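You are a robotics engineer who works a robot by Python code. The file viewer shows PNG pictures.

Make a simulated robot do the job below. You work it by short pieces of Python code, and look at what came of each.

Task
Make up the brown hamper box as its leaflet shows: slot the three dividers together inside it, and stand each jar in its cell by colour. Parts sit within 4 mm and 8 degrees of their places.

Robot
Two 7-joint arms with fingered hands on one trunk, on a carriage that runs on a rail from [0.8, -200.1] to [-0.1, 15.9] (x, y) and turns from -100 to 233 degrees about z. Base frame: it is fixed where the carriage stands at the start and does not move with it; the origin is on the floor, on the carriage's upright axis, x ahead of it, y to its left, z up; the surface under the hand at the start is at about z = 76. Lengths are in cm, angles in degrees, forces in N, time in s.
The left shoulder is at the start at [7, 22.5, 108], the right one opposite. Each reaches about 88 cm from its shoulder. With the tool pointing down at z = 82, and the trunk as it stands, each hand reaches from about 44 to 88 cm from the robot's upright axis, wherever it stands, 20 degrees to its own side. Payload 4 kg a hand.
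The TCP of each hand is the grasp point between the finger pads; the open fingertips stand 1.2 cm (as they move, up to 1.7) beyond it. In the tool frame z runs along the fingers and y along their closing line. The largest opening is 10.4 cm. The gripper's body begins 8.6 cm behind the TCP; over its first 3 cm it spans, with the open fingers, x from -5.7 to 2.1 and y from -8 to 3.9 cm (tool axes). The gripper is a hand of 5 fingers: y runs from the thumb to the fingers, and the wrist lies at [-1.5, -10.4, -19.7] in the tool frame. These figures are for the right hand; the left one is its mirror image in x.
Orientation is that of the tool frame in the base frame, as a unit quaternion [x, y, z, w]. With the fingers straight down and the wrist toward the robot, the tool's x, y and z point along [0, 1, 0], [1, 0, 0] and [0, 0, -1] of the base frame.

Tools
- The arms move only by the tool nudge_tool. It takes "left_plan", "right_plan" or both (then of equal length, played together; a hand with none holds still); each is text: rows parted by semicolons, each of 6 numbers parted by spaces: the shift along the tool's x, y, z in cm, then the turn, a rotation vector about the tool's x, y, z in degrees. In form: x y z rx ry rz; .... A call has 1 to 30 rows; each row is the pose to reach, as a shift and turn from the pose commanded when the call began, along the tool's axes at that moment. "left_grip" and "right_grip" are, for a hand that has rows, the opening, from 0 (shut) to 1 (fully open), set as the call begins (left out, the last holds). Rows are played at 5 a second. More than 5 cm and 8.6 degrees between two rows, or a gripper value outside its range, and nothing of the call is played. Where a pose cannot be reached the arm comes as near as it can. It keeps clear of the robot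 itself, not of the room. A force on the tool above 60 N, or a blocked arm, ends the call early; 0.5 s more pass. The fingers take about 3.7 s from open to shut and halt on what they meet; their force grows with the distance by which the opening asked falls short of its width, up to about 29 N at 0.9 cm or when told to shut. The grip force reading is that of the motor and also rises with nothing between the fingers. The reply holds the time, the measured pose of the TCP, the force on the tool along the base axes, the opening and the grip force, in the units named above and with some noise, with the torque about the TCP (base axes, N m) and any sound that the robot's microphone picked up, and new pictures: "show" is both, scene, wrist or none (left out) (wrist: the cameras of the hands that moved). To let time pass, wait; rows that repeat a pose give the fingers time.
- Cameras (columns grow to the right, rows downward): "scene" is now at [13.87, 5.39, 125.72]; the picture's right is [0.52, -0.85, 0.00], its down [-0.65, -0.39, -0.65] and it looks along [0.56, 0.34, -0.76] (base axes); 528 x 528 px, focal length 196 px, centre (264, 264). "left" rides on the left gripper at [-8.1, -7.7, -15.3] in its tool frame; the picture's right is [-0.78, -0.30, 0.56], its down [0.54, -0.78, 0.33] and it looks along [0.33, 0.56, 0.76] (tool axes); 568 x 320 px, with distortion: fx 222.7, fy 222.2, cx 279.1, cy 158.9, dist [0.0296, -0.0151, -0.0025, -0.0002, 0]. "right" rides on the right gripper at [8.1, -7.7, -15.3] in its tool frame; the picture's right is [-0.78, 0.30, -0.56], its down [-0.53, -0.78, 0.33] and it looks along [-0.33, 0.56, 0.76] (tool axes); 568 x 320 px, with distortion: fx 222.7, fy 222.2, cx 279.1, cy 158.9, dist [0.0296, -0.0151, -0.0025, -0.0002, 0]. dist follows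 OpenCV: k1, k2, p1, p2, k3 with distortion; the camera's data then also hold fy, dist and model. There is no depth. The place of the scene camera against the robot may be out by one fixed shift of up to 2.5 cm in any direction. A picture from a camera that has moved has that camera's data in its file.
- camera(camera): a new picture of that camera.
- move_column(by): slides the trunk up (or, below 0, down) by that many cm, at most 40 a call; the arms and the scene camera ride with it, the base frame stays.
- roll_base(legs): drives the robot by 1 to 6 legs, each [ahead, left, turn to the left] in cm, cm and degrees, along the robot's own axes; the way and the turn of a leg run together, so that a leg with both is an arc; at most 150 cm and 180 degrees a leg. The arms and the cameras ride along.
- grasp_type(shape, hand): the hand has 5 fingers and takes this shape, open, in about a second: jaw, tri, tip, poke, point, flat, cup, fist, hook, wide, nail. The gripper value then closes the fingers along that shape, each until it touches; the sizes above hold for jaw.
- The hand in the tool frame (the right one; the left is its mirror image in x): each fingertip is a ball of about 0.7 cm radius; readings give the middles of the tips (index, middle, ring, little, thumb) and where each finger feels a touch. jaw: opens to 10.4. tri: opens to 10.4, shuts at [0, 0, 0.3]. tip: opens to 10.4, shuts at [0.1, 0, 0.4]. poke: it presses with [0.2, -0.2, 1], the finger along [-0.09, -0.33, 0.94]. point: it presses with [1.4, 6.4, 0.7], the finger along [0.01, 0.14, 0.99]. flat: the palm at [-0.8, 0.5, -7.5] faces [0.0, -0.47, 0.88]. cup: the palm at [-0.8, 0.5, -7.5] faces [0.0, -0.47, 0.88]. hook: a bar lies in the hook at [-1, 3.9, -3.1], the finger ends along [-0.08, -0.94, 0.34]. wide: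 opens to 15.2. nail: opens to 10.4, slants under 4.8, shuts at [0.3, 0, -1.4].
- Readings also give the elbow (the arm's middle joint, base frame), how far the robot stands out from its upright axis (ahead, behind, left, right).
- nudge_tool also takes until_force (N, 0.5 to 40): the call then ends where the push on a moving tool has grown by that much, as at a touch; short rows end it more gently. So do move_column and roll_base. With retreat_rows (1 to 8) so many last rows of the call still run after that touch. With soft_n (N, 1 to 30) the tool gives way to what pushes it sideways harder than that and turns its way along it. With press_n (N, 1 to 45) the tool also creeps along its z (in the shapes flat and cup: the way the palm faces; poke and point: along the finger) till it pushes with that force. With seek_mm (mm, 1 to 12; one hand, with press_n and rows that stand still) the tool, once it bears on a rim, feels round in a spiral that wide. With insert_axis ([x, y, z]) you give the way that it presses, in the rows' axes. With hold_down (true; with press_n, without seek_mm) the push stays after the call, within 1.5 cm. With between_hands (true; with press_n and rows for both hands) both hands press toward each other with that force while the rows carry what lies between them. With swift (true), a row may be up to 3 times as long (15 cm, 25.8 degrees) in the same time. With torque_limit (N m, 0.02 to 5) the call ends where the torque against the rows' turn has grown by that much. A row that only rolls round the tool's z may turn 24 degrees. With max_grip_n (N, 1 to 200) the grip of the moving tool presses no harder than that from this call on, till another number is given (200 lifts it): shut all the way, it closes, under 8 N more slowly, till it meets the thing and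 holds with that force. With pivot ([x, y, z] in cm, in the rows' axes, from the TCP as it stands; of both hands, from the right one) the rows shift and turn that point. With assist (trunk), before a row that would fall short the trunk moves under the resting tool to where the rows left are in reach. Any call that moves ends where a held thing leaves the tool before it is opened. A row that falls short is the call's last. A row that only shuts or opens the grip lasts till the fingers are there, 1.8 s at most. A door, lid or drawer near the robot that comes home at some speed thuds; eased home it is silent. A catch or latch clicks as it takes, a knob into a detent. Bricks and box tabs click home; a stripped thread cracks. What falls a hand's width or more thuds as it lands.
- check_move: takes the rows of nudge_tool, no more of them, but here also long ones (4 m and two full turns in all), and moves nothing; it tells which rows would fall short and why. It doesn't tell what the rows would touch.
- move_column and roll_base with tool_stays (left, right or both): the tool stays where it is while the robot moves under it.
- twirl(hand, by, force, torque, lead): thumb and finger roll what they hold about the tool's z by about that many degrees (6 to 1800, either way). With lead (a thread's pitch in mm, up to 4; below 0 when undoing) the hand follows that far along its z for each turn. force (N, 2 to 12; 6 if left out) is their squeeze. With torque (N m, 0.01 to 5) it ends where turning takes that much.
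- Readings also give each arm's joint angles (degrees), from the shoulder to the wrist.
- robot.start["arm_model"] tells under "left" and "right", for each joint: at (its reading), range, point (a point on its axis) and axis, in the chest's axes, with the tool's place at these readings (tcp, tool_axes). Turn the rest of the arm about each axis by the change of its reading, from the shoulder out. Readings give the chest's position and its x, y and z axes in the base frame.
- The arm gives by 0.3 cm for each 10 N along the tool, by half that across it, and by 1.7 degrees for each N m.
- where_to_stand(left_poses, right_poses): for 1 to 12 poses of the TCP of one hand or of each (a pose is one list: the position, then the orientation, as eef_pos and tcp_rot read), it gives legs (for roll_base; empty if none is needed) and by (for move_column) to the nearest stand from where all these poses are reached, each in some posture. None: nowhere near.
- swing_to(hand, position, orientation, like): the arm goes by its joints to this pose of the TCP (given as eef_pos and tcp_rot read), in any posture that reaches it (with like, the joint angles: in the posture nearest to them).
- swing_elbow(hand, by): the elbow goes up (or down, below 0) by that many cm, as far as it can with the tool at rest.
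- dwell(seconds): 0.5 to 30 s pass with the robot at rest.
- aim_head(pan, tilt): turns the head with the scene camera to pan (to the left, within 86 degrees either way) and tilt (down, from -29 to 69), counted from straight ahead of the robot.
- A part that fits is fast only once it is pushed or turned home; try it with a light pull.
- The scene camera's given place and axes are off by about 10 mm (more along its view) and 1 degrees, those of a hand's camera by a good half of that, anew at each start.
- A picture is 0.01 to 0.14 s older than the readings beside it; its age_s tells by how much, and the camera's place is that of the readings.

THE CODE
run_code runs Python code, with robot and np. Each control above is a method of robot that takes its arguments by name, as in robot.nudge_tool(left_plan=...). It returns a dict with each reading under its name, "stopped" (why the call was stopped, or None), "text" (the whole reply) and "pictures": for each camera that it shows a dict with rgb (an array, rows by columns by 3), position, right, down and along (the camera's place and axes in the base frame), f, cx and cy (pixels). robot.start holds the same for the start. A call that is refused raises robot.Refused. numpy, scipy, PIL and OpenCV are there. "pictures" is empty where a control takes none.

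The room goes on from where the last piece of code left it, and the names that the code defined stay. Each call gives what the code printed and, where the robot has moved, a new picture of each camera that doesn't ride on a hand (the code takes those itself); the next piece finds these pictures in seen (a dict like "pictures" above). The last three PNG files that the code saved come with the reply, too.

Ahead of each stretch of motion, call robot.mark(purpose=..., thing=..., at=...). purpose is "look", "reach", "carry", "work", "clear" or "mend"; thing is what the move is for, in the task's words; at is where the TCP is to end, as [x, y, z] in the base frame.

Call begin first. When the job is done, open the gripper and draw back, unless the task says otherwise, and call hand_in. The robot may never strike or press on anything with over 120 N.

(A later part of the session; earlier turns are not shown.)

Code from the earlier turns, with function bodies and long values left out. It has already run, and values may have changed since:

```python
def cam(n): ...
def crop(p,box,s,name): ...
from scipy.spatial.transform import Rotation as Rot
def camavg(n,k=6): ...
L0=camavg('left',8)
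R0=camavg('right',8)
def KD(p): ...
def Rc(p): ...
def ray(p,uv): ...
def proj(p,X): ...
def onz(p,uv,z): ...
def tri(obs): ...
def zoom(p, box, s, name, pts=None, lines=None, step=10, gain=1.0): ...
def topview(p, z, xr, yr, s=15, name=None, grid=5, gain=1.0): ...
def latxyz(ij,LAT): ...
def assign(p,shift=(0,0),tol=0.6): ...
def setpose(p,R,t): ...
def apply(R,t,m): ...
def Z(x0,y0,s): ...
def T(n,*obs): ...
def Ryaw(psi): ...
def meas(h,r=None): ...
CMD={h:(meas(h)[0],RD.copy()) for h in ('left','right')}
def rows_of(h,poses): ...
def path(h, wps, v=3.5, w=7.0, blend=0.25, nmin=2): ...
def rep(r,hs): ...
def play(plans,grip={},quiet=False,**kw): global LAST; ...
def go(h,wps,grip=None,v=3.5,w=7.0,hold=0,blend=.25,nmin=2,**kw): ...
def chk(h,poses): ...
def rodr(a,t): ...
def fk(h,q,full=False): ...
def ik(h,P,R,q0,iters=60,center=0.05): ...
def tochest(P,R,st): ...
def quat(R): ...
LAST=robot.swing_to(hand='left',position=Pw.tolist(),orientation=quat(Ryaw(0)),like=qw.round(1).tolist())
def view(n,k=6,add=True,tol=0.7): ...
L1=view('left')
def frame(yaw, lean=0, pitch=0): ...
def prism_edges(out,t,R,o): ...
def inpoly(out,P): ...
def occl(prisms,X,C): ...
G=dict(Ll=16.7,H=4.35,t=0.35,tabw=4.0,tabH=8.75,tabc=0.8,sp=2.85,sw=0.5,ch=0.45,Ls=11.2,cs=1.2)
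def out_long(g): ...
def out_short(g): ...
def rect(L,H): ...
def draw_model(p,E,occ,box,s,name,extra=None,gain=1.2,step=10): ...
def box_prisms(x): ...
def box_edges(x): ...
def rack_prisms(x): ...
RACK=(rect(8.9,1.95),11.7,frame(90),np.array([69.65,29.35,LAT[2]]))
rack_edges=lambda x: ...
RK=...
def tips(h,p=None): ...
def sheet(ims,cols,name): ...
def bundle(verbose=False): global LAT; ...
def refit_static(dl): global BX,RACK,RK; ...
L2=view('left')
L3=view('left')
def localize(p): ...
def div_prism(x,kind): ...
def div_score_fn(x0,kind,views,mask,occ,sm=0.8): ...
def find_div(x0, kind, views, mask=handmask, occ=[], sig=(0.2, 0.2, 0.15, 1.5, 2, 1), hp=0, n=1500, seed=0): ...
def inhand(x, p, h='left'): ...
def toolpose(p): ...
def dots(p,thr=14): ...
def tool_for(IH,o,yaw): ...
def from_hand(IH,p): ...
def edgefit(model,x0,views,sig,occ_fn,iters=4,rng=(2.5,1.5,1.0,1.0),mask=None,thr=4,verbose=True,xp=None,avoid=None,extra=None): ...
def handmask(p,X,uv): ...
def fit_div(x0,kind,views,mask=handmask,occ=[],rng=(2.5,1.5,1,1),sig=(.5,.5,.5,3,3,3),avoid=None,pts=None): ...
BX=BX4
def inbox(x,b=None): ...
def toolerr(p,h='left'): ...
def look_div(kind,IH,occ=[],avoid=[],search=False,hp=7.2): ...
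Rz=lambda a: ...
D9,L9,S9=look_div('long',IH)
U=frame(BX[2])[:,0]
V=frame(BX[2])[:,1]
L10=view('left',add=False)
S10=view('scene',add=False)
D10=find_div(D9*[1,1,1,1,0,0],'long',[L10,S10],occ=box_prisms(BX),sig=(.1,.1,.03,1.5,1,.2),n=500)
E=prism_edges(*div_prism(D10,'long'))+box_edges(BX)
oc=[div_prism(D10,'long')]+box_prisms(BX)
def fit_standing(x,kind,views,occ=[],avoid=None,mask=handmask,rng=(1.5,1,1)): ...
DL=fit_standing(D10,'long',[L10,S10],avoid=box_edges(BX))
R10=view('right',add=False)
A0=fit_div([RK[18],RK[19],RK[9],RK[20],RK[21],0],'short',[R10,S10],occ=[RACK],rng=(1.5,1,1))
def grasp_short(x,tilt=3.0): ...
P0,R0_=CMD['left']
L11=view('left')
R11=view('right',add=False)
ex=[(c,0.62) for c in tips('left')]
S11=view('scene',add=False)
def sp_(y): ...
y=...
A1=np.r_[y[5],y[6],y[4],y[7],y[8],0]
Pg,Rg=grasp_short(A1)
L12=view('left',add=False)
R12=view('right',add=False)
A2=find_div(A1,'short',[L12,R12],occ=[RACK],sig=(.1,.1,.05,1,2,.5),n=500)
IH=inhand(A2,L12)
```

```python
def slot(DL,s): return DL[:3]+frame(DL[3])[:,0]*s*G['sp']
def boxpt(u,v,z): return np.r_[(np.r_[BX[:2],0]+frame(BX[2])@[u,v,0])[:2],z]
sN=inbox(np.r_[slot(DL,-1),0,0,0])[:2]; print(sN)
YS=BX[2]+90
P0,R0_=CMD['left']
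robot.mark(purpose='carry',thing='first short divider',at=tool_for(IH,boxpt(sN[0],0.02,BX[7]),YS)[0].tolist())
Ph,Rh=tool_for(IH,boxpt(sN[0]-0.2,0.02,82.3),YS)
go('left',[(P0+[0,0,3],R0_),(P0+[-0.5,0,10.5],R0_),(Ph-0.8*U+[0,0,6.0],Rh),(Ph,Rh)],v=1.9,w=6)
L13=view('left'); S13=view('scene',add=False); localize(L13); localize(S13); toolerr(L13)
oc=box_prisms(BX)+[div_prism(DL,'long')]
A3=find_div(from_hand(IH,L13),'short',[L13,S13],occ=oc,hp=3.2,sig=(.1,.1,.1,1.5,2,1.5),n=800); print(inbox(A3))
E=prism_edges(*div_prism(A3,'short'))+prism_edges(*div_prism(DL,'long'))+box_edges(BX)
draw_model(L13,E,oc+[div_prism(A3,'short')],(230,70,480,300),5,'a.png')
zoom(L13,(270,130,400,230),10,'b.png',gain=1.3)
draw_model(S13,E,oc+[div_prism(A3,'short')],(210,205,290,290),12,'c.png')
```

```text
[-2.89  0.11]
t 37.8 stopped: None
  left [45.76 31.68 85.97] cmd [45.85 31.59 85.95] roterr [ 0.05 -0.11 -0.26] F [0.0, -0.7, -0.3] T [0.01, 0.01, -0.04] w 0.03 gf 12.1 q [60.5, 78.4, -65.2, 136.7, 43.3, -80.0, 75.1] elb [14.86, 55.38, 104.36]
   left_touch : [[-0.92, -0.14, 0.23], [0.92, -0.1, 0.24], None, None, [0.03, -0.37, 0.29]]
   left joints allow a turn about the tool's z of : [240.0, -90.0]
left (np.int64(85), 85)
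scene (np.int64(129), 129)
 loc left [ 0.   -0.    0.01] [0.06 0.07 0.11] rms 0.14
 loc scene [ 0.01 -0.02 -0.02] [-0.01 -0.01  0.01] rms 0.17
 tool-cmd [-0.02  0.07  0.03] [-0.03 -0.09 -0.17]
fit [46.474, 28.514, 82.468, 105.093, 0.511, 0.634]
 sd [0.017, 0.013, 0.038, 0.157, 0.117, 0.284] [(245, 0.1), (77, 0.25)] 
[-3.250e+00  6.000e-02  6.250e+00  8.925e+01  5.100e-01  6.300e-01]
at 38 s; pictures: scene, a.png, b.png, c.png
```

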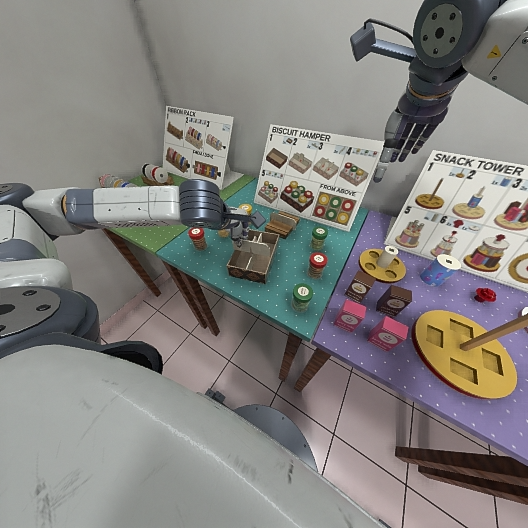

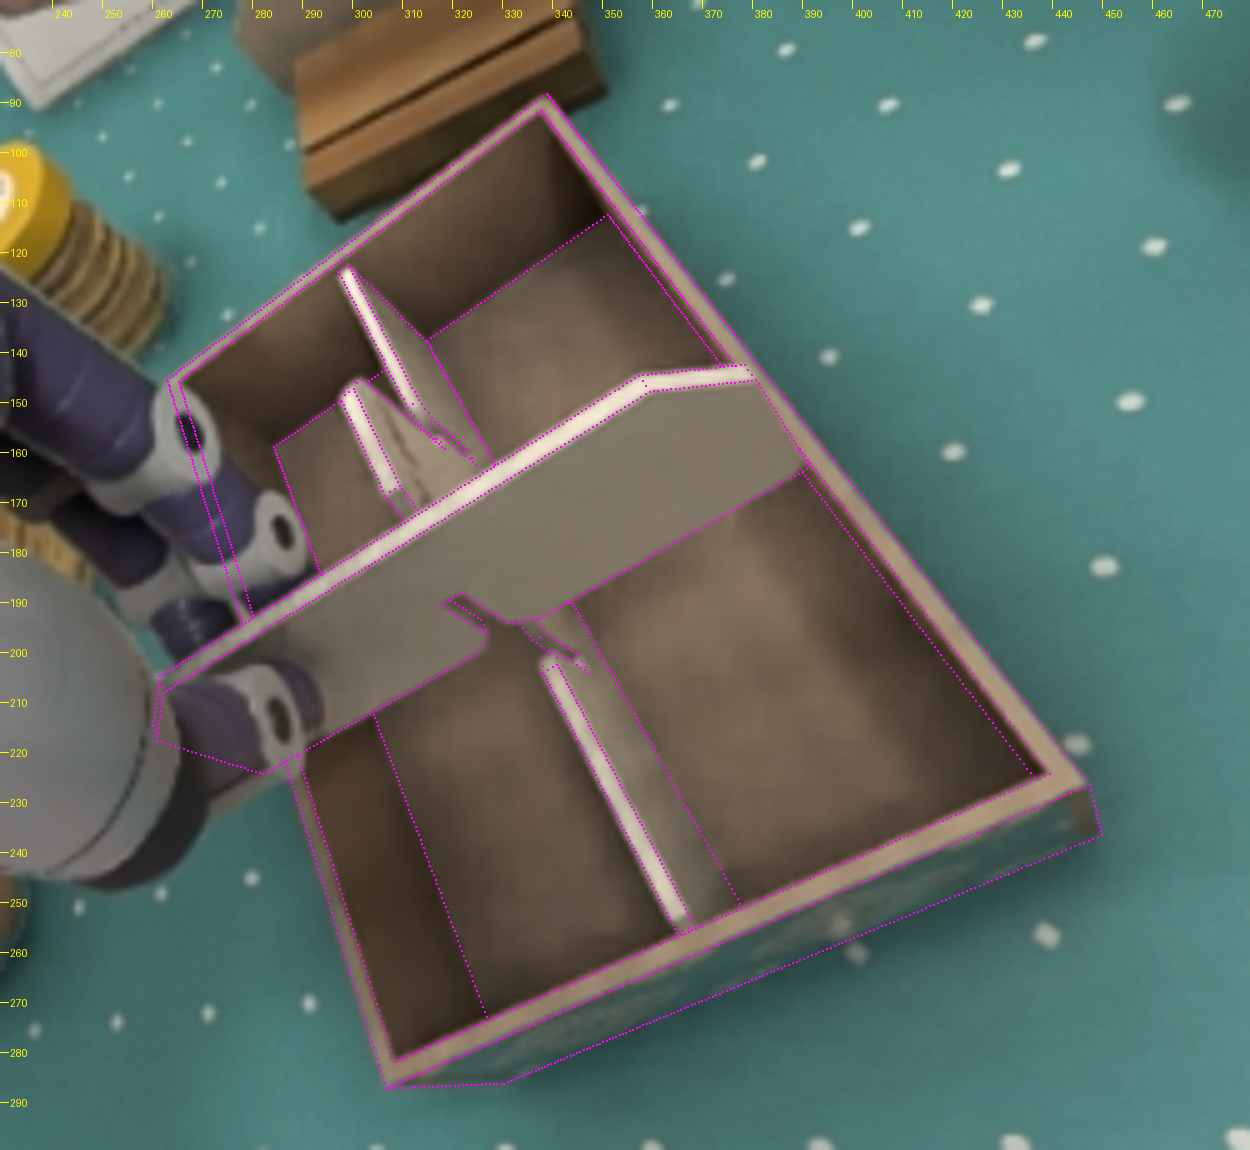

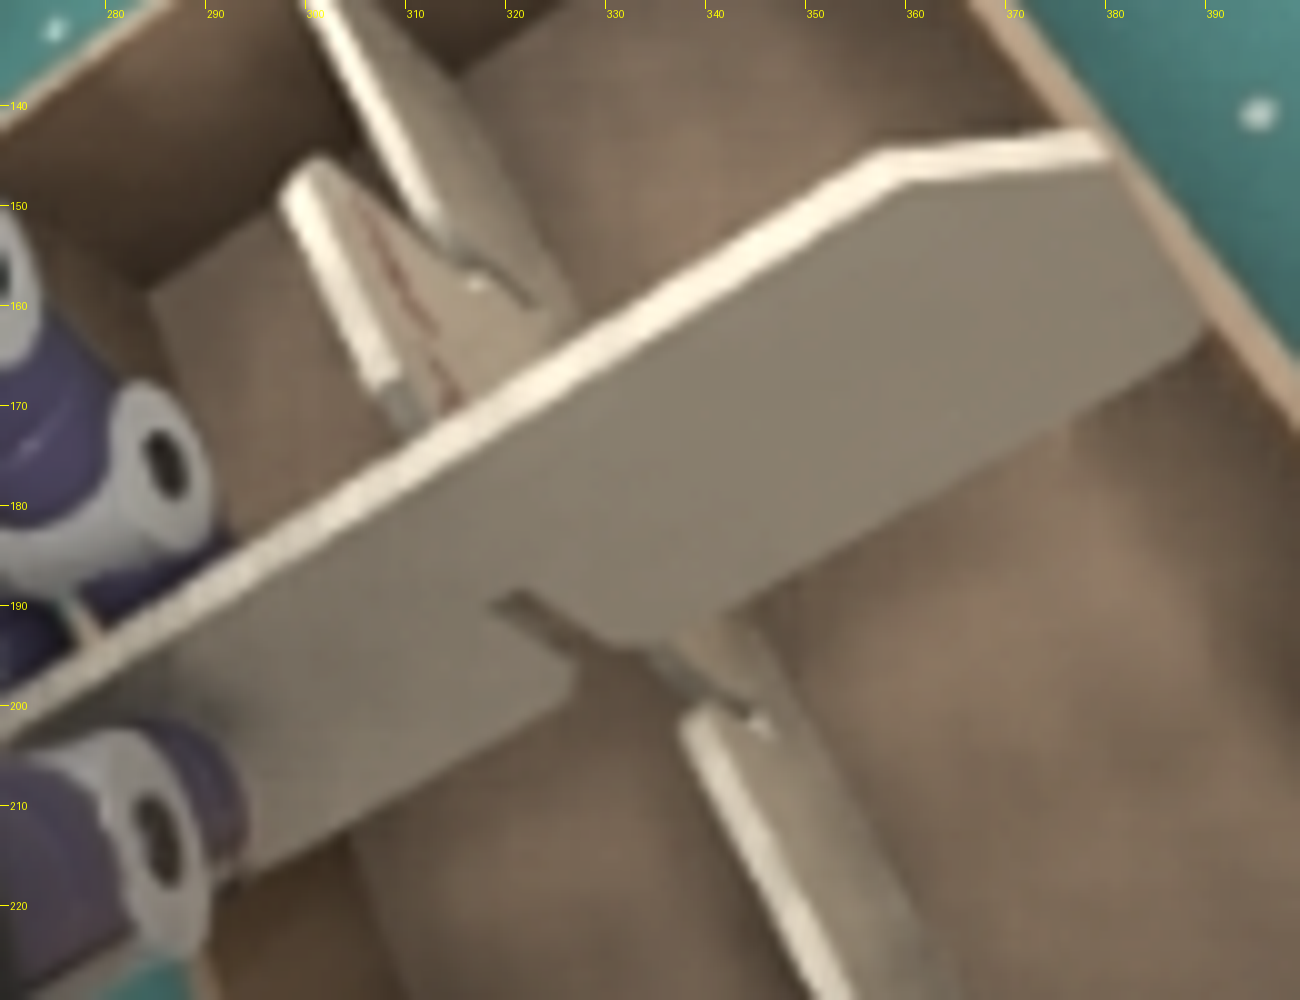

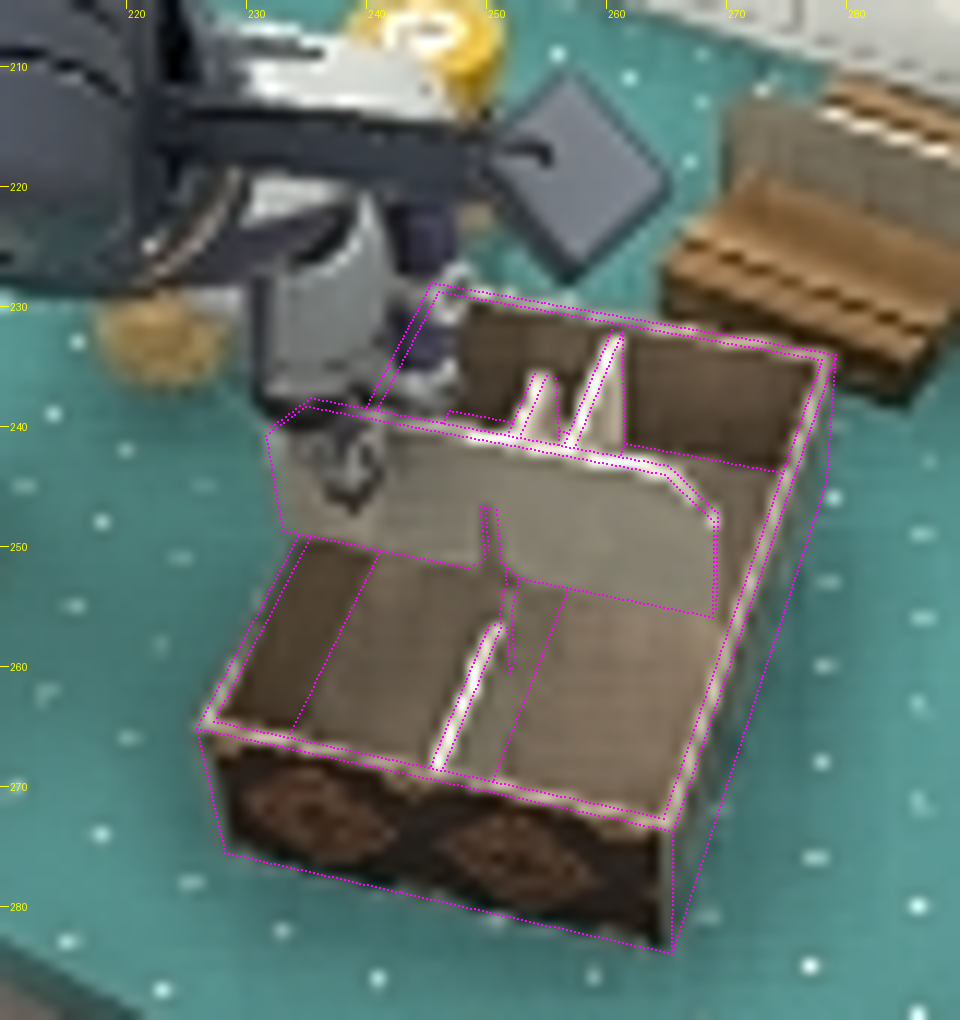

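```python
def occmask(d): return lambda p,X,uv:handmask(p,X,uv)&~occl(next((v for k,v in d if k is p),[]),X,p['position'])
mk=occmask([(L13,[div_prism(A3,'short')]),(S13,[div_prism(A3,'short')])])
DL=fit_standing(DL,'long',[L10,S11,L11,L12,L13],avoid=box_edges(BX),mask=mk)
def refit_box(views,occ=[],mask=handmask,rng=(1.5,1)):
    y=edgefit(lambda y:box_edges(np.r_[y,BX[3:]])[:8],BX[:3],views,[.5,.5,2],lambda y:box_prisms(np.r_[y,BX[3:]])+occ,mask=mask,rng=rng,iters=len(rng),verbose=False)
    print(' box moved (u,v,yaw)',np.r_[(frame(BX[2]).T@np.r_[y[:2]-BX[:2],0])[:2],y[2]-BX[2]].round(3)); return np.r_[y,BX[3:]]
refit_box([L13],[div_prism(A3,'short'),div_prism(DL,'long')])
A3=fit_div(A3,'short',[L13,S13],occ=oc,avoid=box_edges(BX),rng=(1.3,1,1)); print(inbox(A3))
IH=inhand(A3,L13); sN=inbox(np.r_[slot(DL,-1),0,0,0])[:2]; print(sN)
np.set_printoptions(suppress=True,linewidth=200)
go('left',[tool_for(IH,boxpt(sN[0],0.02,BX[3]+0.3),YS)],v=0.5,w=1.5,hold=1)
A4,L14,S14=look_div('short',IH,occ=[div_prism(DL,'long')])
refit_box([L14],[div_prism(A4,'short'),div_prism(DL,'long')])
def show(p,parts,box,s,name):
    E=sum([prism_edges(*div_prism(x,k)) for x,k in parts],[])+box_edges(BX)
    draw_model(p,E,box_prisms(BX)+[div_prism(x,k) for x,k in parts],box,s,name)
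show(L14,[(A4,'short'),(DL,'long')],(230,70,480,300),5,'a.png')
```

```text
fit [49.568, 29.48, 16.636]
 sd [0.005, 0.002, 0.017] [(248, 0.15), (68, 0.15), (83, 0.15), (32, 0.15), (264, 0.1)] 
 in box [-0.01  0.15  0.01  0.8   0.    0.  ]
 box moved (u,v,yaw) [0.02  0.02  0.022]
fit [46.501, 28.529, 82.403, 105.167, 0.64, 0.473]
 sd [0.018, 0.017, 0.041, 0.198, 0.125, 0.358] [(234, 0.1), (58, 0.25)] 
[-3.220e+00  7.000e-02  6.190e+00  8.933e+01  6.400e-01  4.700e-01]
[-2.88  0.11]
t 39.0 stopped: None
  left [46.08 31.74 84.67] cmd [46.11 31.65 84.71] roterr [-0.21  0.18 -0.17] F [0.1, 0.1, 0.4] T [0.0, 0.01, 0.0] w 0.03 gf 12.1 q [58.8, 77.8, -66.2, 136.1, 40.1, -79.2, 76.6] elb [15.12, 55.36, 103.91]
   left_touch : [[-0.89, -0.11, 0.34], [0.96, -0.05, 0.26], None, None, [-0.03, -0.46, 0.32]]
   left joints allow a turn about the tool's z of : [240.0, -90.0]
left (np.int64(81), 81)
scene (np.int64(128), 128)
 loc left [0.09 0.07 0.04] [-0.03  0.12  0.01] rms 0.15
 loc scene [ 0.01 -0.02 -0.01] [-0.   -0.01  0.  ] rms 0.17
 tool-cmd [-0.04  0.07  0.04] [-0.37  0.02 -0.12]
fit [46.797, 28.64, 81.158, 105.887, 0.176, 0.069]
 sd [0.018, 0.014, 0.041, 0.161, 0.122, 0.288] [(235, 0.1), (60, 0.14)] 
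in box frame [-2.91  0.1   4.94 90.05  0.18  0.07]
 box moved (u,v,yaw) [0.021 0.021 0.019]
at 39 s; pictures: scene, a.png
```

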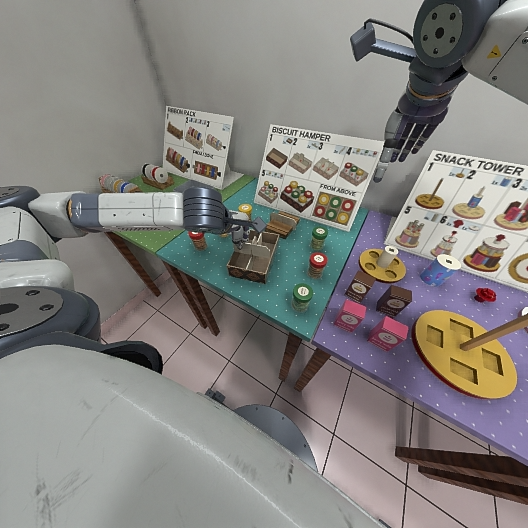

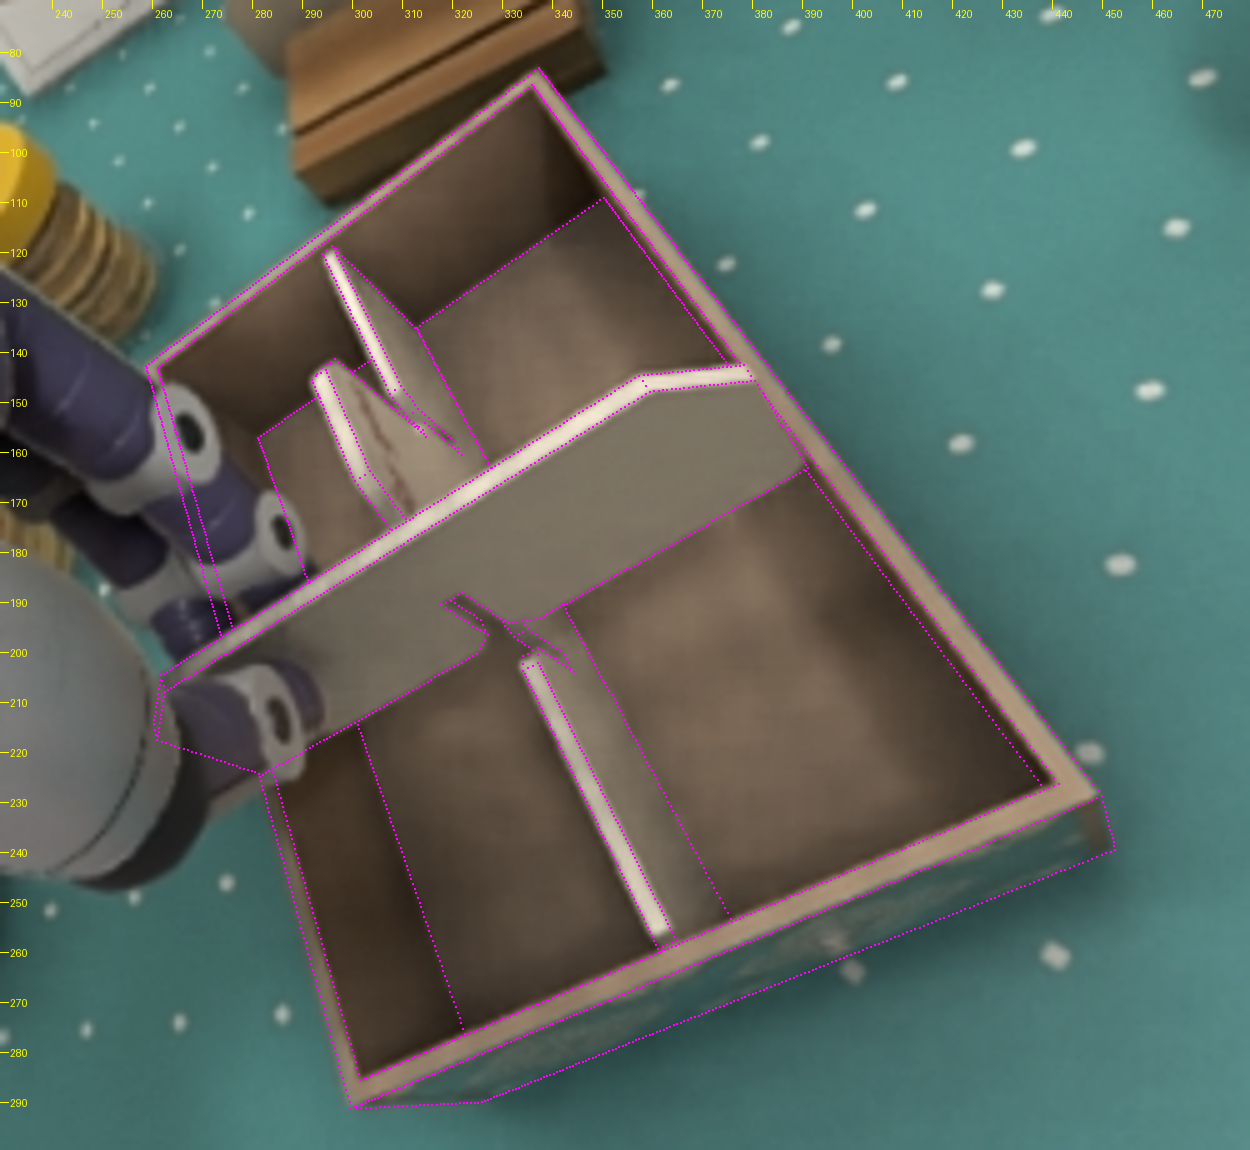

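```python
IH=inhand(A4,L14)
P0,R0_=CMD['left']; d=-0.075*V+0.03*U
play({'left':[(P0+d+[0,0,-z],R0_) for z in (0.05,0.12,0.25,0.45,0.7,0.95,1.15)]},until_force=3)
A5,L15,S15=look_div('short',IH,occ=[div_prism(DL,'long')])
refit_box([L15],[div_prism(A5,'short'),div_prism(DL,'long')])
show(L15,[(A5,'short'),(DL,'long')],(230,70,480,300),5,'a.png')
```

```text
t 40.8 stopped: None
  left [46.04 31.73 83.66] cmd [46.16 31.59 83.56] roterr [-0.37  0.15 -0.18] F [0.6, -0.3, 0.3] T [0.01, 0.0, -0.01] w 0.03 gf 12.0 q [57.3, 77.6, -67.1, 135.8, 37.9, -78.1, 77.5] elb [14.99, 55.33, 103.52]
   left_touch : [[-0.87, -0.12, 0.26], [0.95, -0.09, 0.3], None, None, [0.02, -0.46, 0.36]]
   left joints allow a turn about the tool's z of : [240.0, -90.0]
left (np.int64(80), 80)
scene (np.int64(131), 131)
 loc left [-0.    0.12 -0.03] [0.02 0.01 0.01] rms 0.15
 loc scene [ 0.01 -0.01 -0.02] [ 0.   -0.01  0.01] rms 0.18
 tool-cmd [-0.11  0.13 -0.01] [-0.38  0.01 -0.13]
fit [46.77, 28.615, 79.983, 105.72, 0.192, 0.604]
 sd [0.019, 0.013, 0.042, 0.166, 0.125, 0.303] [(233, 0.1), (56, 0.2)] 
in box frame [-2.94  0.08  3.76 89.88  0.19  0.6 ]
 box moved (u,v,yaw) [0.021 0.019 0.015]
at 41 s; pictures: scene, a.png
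```

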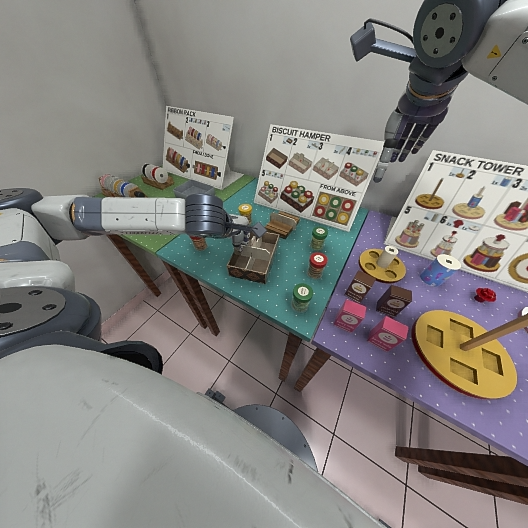

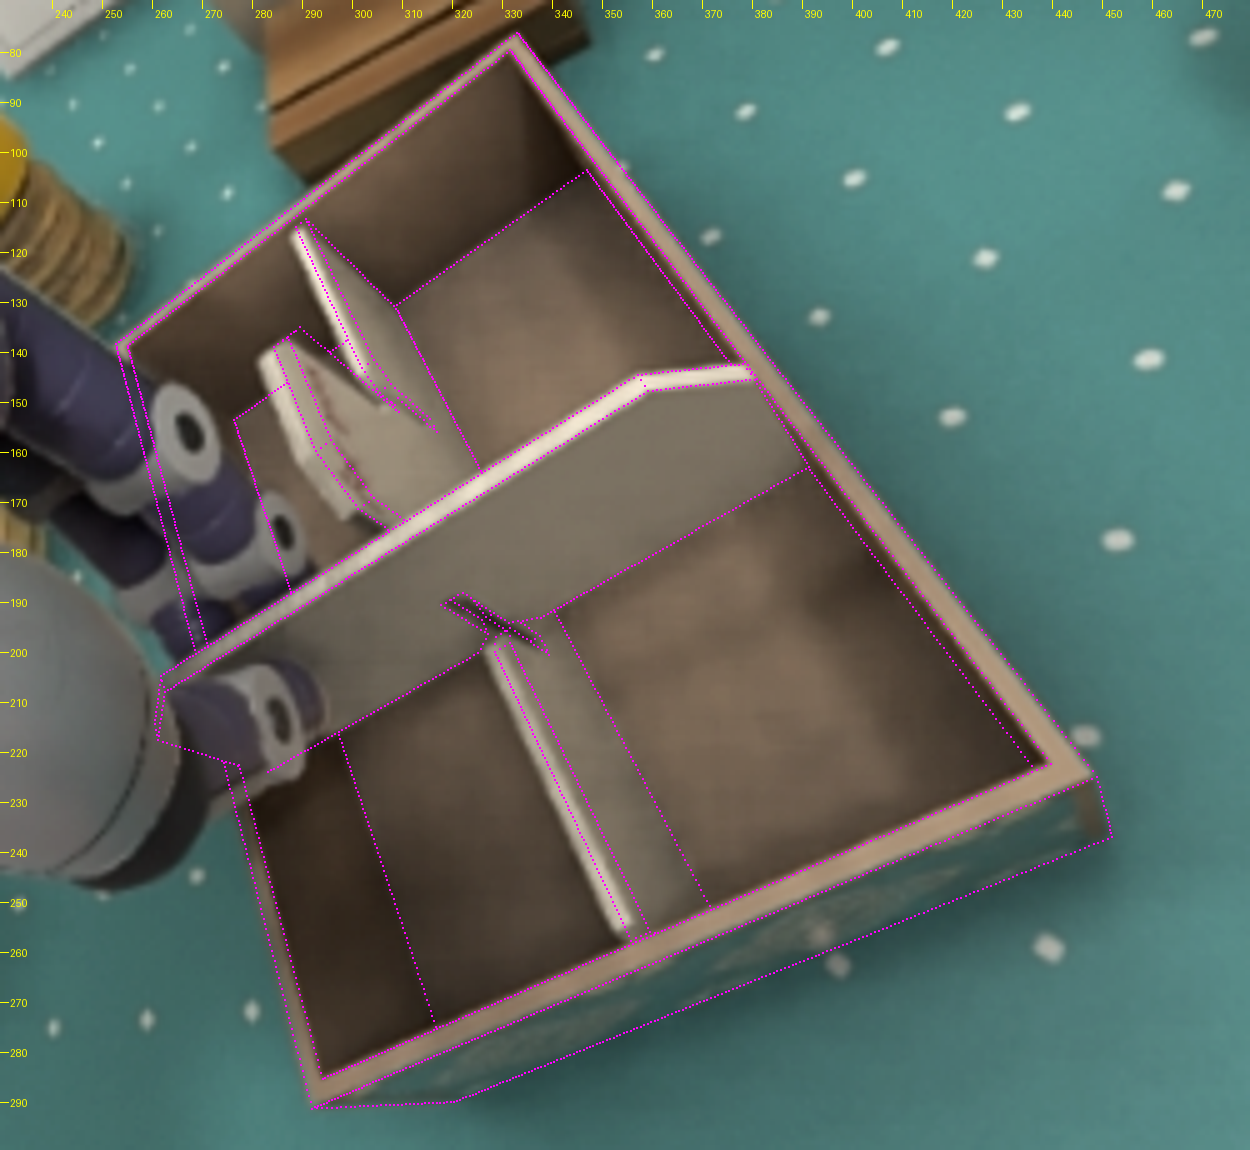

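```python
L16=view('left',add=False); S16=view('scene',add=False); localize(L16); localize(S16); toolerr(L16)
A6=fit_div(A5,'short',[L16,S16],occ=box_prisms(BX),avoid=box_edges(BX),rng=(1.3,1,1)); print(inbox(A6))
DLb=find_div(DL+[0,0,0,0,-2.5,0],'long',[L16,S16],occ=box_prisms(BX)+[div_prism(A6,'short')],sig=(.05,.08,.02,.7,2,.2),n=600); print(inbox(DLb))
DLa=find_div(DL+[0,0,0,0,-2.5,0],'long',[L15,S15],occ=box_prisms(BX)+[div_prism(A6,'short')],sig=(.05,.08,.02,.7,2,.2),n=600); print(inbox(DLa))
show(L16,[(A6,'short'),(DLb,'long')],(230,70,480,300),5,'a.png')
sheet([zoom(p,(275,130,365,220),8,None,gain=1.4) for p in (L14,L15,L16)],2,'b.png')
show(S16,[(A6,'short'),(DLb,'long')],(215,215,290,290),12,'c.png')
```

```text
left (np.int64(80), 80)
scene (np.int64(129), 129)
 loc left [-0.    0.12 -0.03] [0.03 0.01 0.01] rms 0.15
 loc scene [ 0.01 -0.01 -0.01] [-0.   -0.01  0.  ] rms 0.18
 tool-cmd [-0.11  0.13 -0.01] [-0.38  0.01 -0.13]
fit [46.77, 28.611, 79.986, 105.687, 0.183, 0.703]
 sd [0.02, 0.014, 0.043, 0.173, 0.128, 0.316] [(233, 0.1), (56, 0.2)] 
[-2.94  0.08  3.77 89.85  0.18  0.7 ]
fit [49.548, 29.472, 76.303, 16.646, -2.21, -0.283]
 sd [0.029, 0.017, 0.036, 0.053, 0.067, 0.178] [(313, 0.1), (53, 0.15)] 
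[-0.03  0.15  0.08  0.81 -2.21 -0.28]
fit [49.562, 29.476, 76.298, 16.609, -2.198, -0.395]
 sd [0.029, 0.017, 0.036, 0.052, 0.066, 0.177] [(308, 0.1), (53, 0.15)] 
[-0.02  0.15  0.08  0.77 -2.2  -0.4 ]
at 41 s; pictures: a.png, b.png, c.png
```

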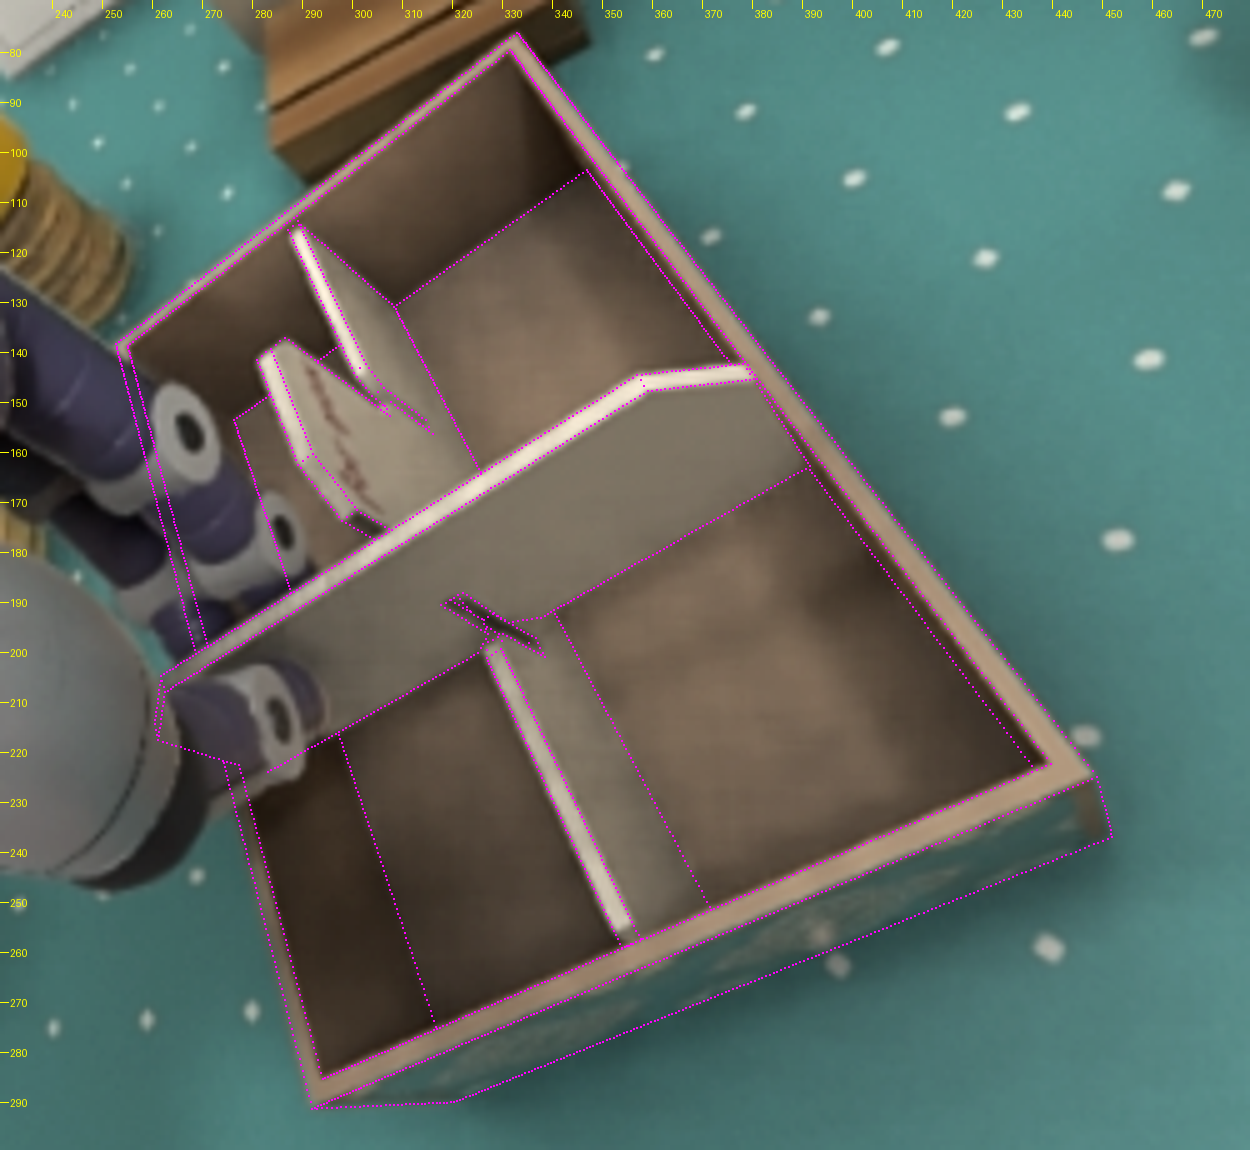

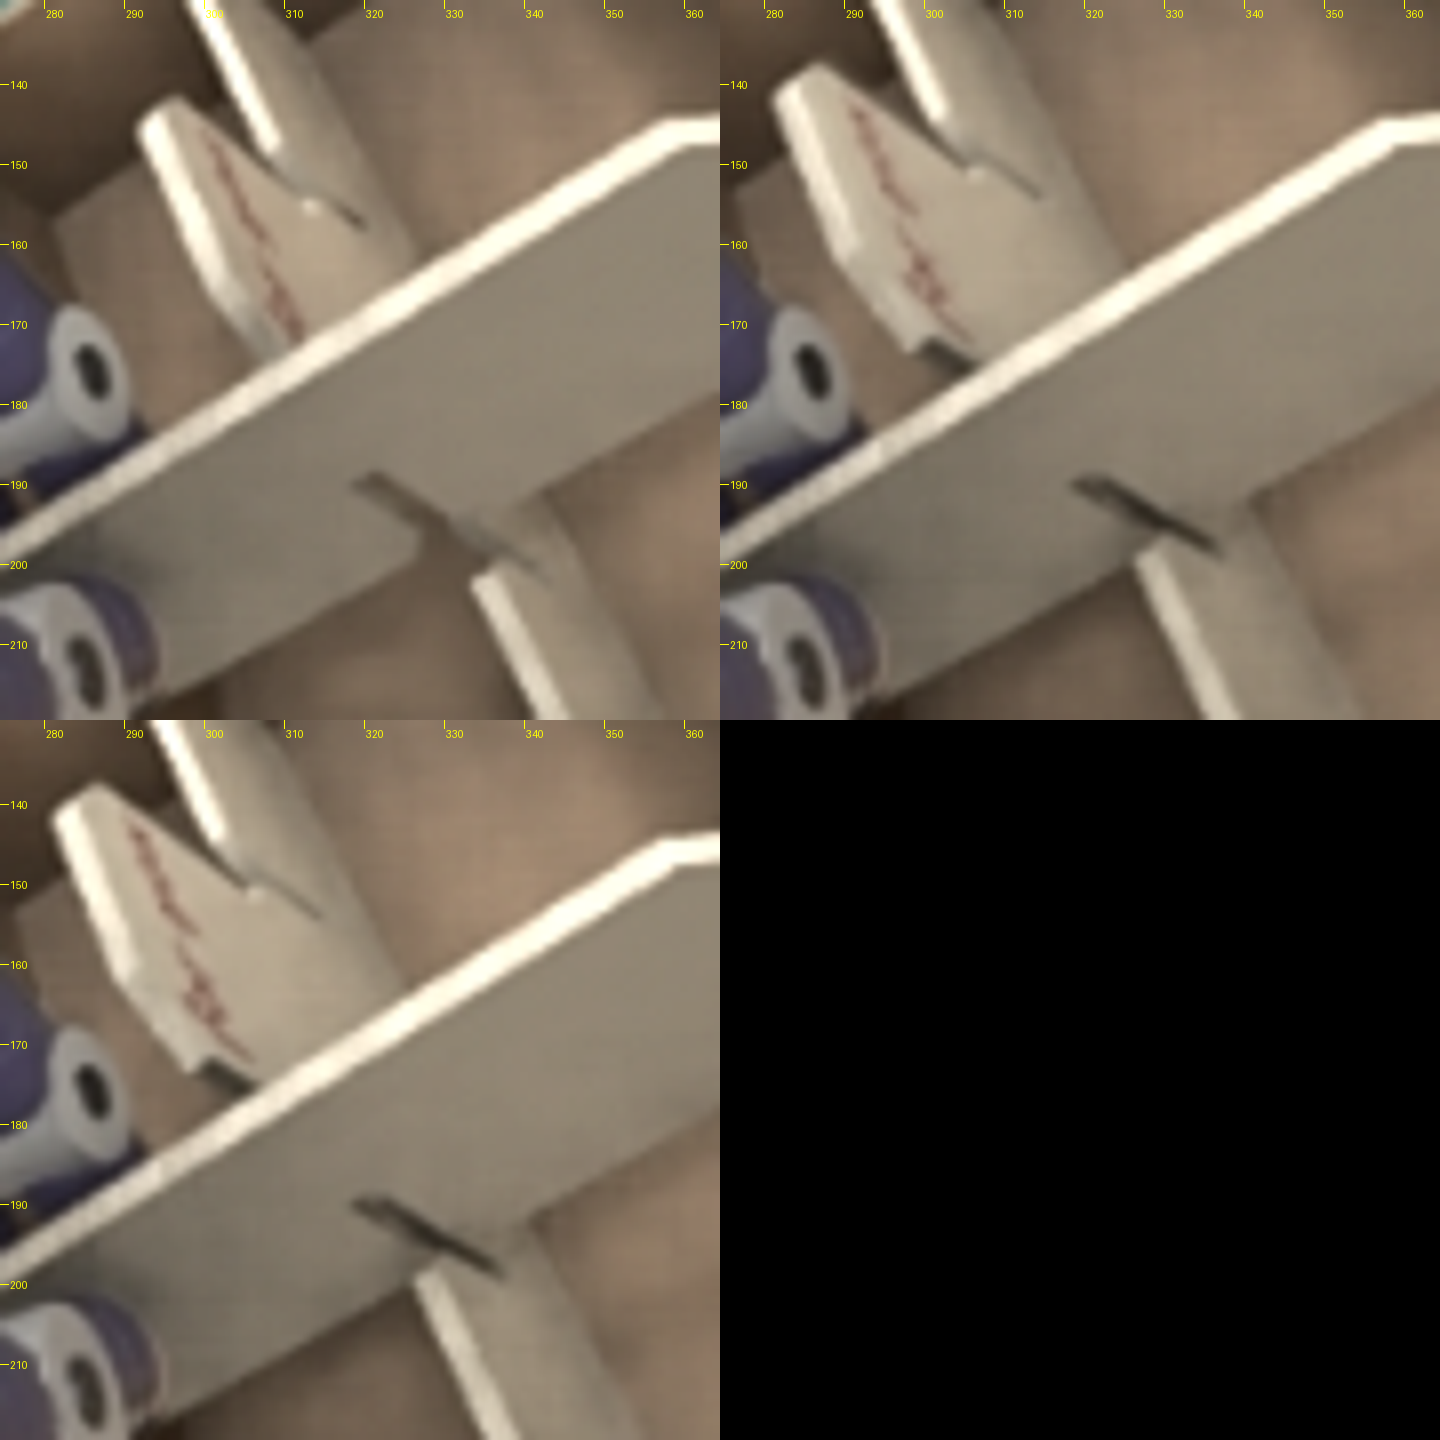

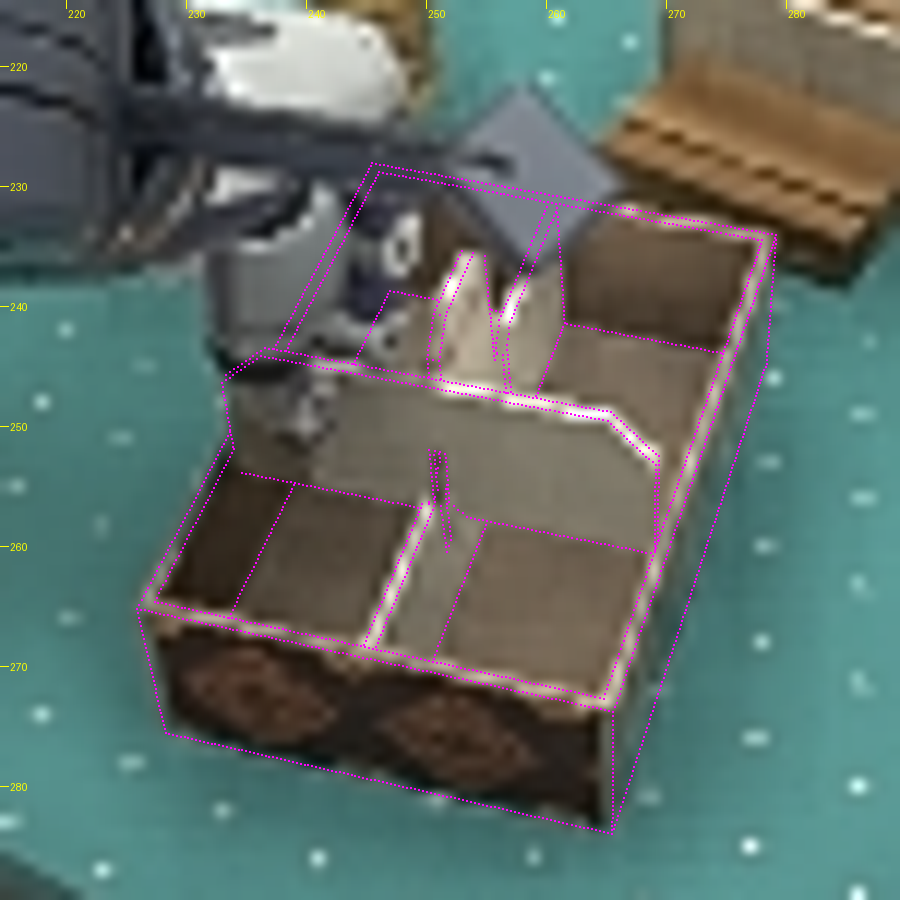

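```python
IH=inhand(A6,L16)
P0,R0_=CMD['left']; d=0.05*U
play({'left':[(P0+d+[0,0,-z],R0_) for z in (0.15,0.45,0.8,1.15,1.45,1.7,1.95,2.2,2.45)]},until_force=3)
def look2(IH,DLg,others=[]):
    Lv=view('left',add=False); Sv=view('scene',add=False); localize(Lv); localize(Sv); toolerr(Lv)
    oth=[div_prism(x,'short') for x in others]
    A=fit_div(from_hand(IH,Lv),'short',[Lv,Sv],occ=box_prisms(BX)+[div_prism(DLg,'long')]+oth,avoid=box_edges(BX),rng=(1.8,1.3,1,1),sig=(.2,.2,.15,1.5,1.5,1)); 
    D=find_div(DLg,'long',[Lv,Sv],occ=box_prisms(BX)+[div_prism(A,'short')]+oth,sig=(.05,.08,.02,.7,1.7,.2),n=500); print('short',inbox(A),'long',inbox(D))
    refit_box([Lv],[div_prism(A,'short'),div_prism(D,'long')])
    show(Lv,[(A,'short'),(D,'long')]+[(x,'short') for x in others],(220,50,480,320),4.5,'a.png')
    show(Sv,[(A,'short'),(D,'long')]+[(x,'short') for x in others],(215,215,290,290),10,'b.png')
    return A,D,Lv,Sv
A7,DL7,L17,S17=look2(IH,DL)
```

```text
t 43.2 stopped: None
  left [46.14 31.56 81.05] cmd [46.21 31.6  81.11] roterr [-0.37  0.15 -0.18] F [-0.8, 0.0, 0.9] T [0.0, 0.0, 0.0] w 0.06 gf 12.1 q [54.2, 76.6, -68.9, 134.5, 33.5, -76.0, 79.3] elb [15.14, 55.08, 102.72]
   left_touch : [[-0.94, -0.06, 0.3], [0.92, -0.06, 0.32], None, None, [-0.06, -0.42, 0.32]]
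   left joints allow a turn about the tool's z of : [240.0, -90.0]
left (np.int64(70), 70)
scene (np.int64(126), 126)
 loc left [-0.09  0.08 -0.05] [-0.08  0.07  0.02] rms 0.54
 loc scene [ 0.01 -0.   -0.02] [ 0.01 -0.01  0.01] rms 0.17
 tool-cmd [-0.02  0.04 -0.03] [-0.37  0.06 -0.12]
fit [46.803, 28.628, 77.715, 106.259, -1.194, -1.264]
 sd [0.025, 0.018, 0.054, 0.179, 0.147, 0.32] [(213, 0.1), (37, 0.31)] 
fit [49.54, 29.452, 76.286, 16.729, 1.417, -0.121]
 sd [0.028, 0.016, 0.029, 0.053, 0.061, 0.2] [(319, 0.1), (59, 0.2)] 
short [-2.9   0.08  1.5  90.42 -1.19 -1.26] long [-0.05  0.13  0.07  0.89  1.42 -0.12]
 box moved (u,v,yaw) [0.022 0.003 0.048]
at 43 s; pictures: scene, a.png, b.png
```

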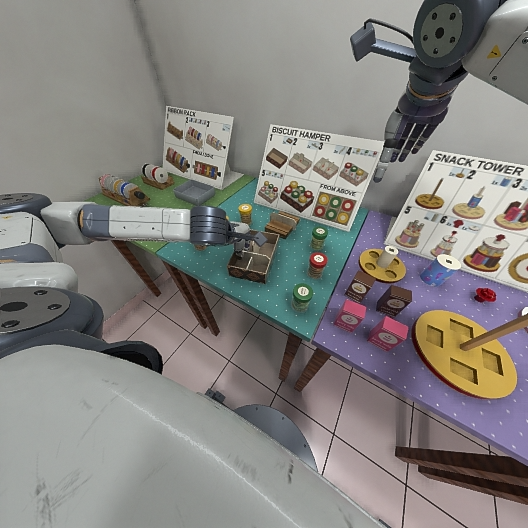

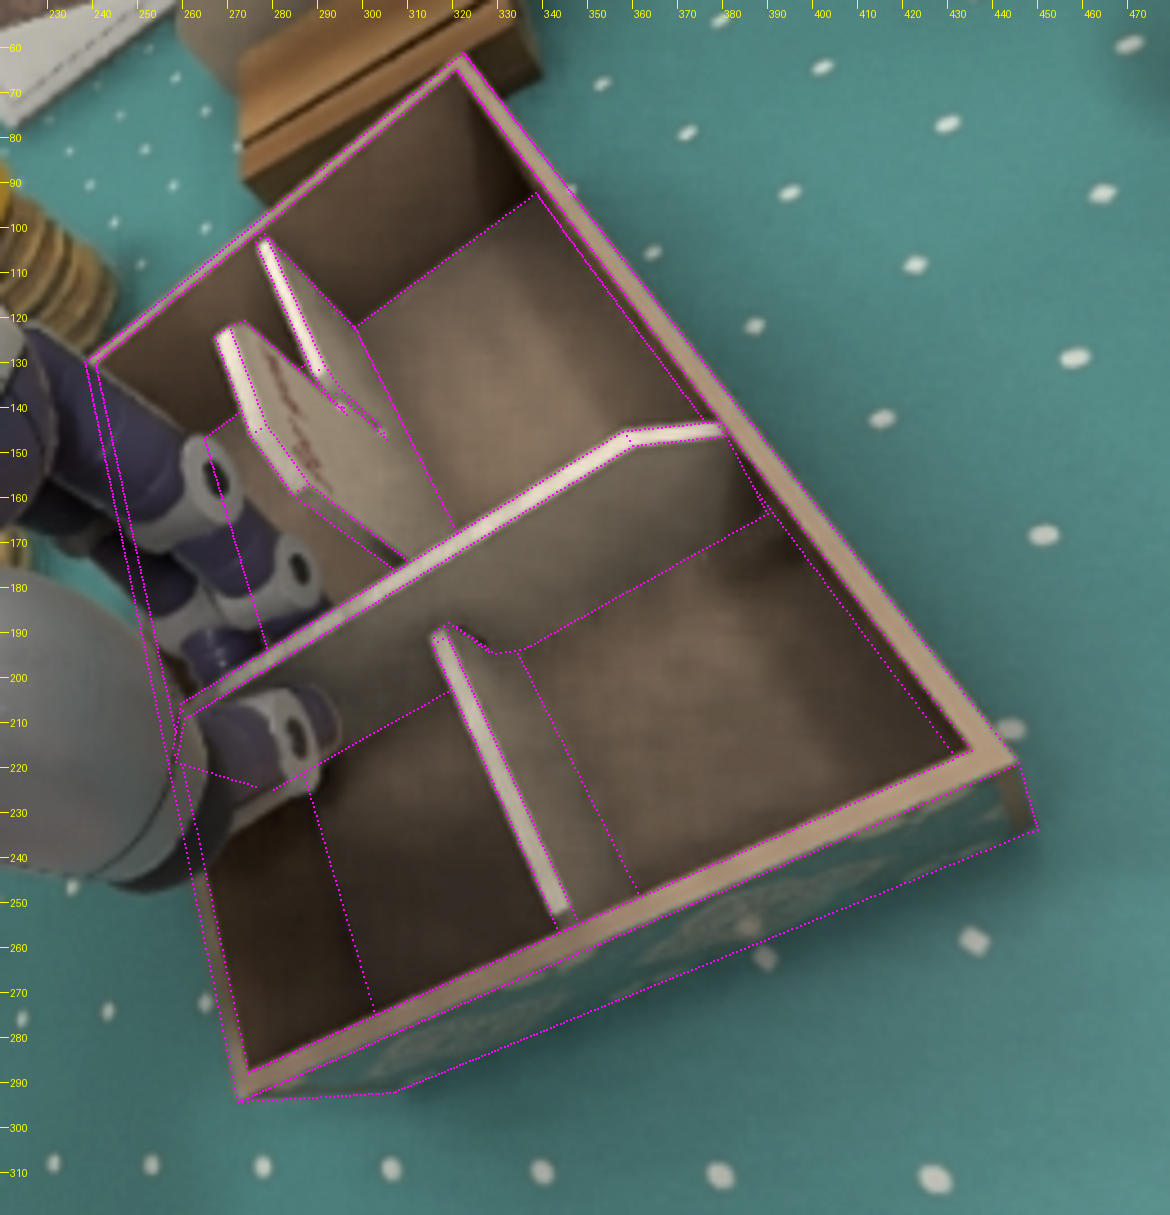

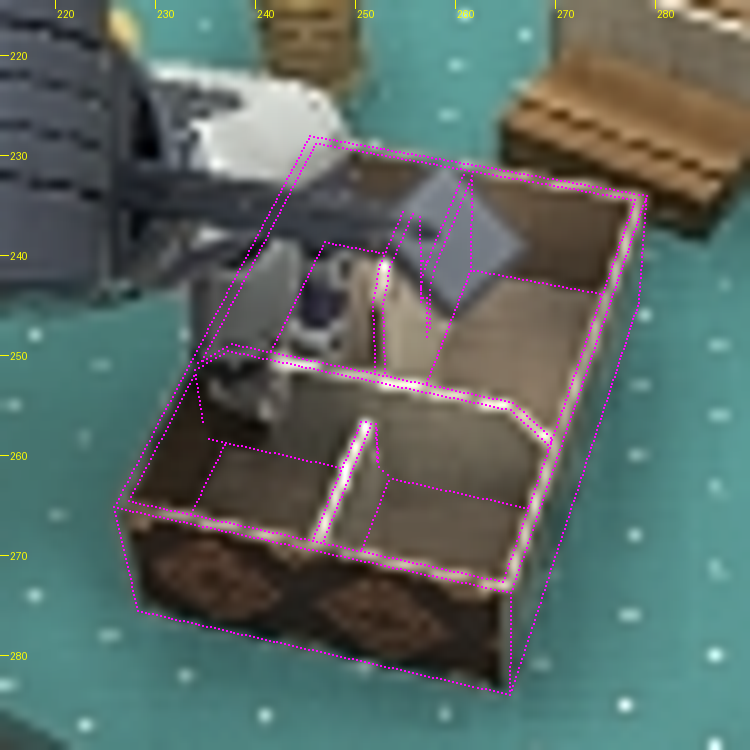

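```python
P0,R0_=CMD['left']
robot.mark(purpose='work',thing='first short divider',at=(P0-[0,0,1.4]).tolist())
play({'left':[(P0+0.03*U+[0,0,-z],R0_) for z in (0.2,0.5,0.8,1.05,1.2,1.32,1.42,1.42,1.42)]},until_force=4)
A8,DL8,L18,S18=look2(IH,DL)
```

```text
t 45.1 stopped: None
  left [46.26 31.57 79.77] cmd [46.24 31.61 79.69] roterr [-0.35 -0.01 -0.18] F [0.0, 0.2, 0.0] T [0.01, 0.01, 0.01] w 0.06 gf 11.9 q [52.6, 76.0, -69.7, 133.7, 31.1, -75.0, 80.3] elb [14.98, 55.04, 102.27]
   left_mean force : [0.05, 0.11, 0.04]
   left_touch : [[-0.9, -0.06, 0.34], [0.91, -0.14, 0.31], None, None, [-0.05, -0.4, 0.26]]
   right_mean force : [0.26, 0.02, -0.11]
   left joints allow a turn about the tool's z of : [240.0, -90.0]
left (np.int64(62), 62)
scene (np.int64(121), 121)
 loc left [0.01 0.07 0.  ] [ 0.07 -0.01  0.05] rms 0.32
 loc scene [ 0.01 -0.01 -0.02] [ 0.01 -0.01  0.  ] rms 0.17
 tool-cmd [ 0.01 -0.02  0.12] [-0.37  0.01 -0.14]
fit [46.931, 28.496, 76.384, 105.746, -1.188, -0.067]
 sd [0.024, 0.018, 0.054, 0.17, 0.148, 0.309] [(208, 0.09), (27, 0.23)] 
fit [49.672, 29.396, 76.223, 17.097, 0.132, -0.264]
 sd [0.025, 0.015, 0.025, 0.054, 0.061, 0.177] [(327, 0.1), (57, 0.24)] 
short [-2.82 -0.08  0.17 89.91 -1.19 -0.07] long [ 0.06  0.04  0.    1.26  0.13 -0.26]
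 box moved (u,v,yaw) [ 0.032 -0.038  0.132]
at 45 s; pictures: scene, a.png, b.png
```

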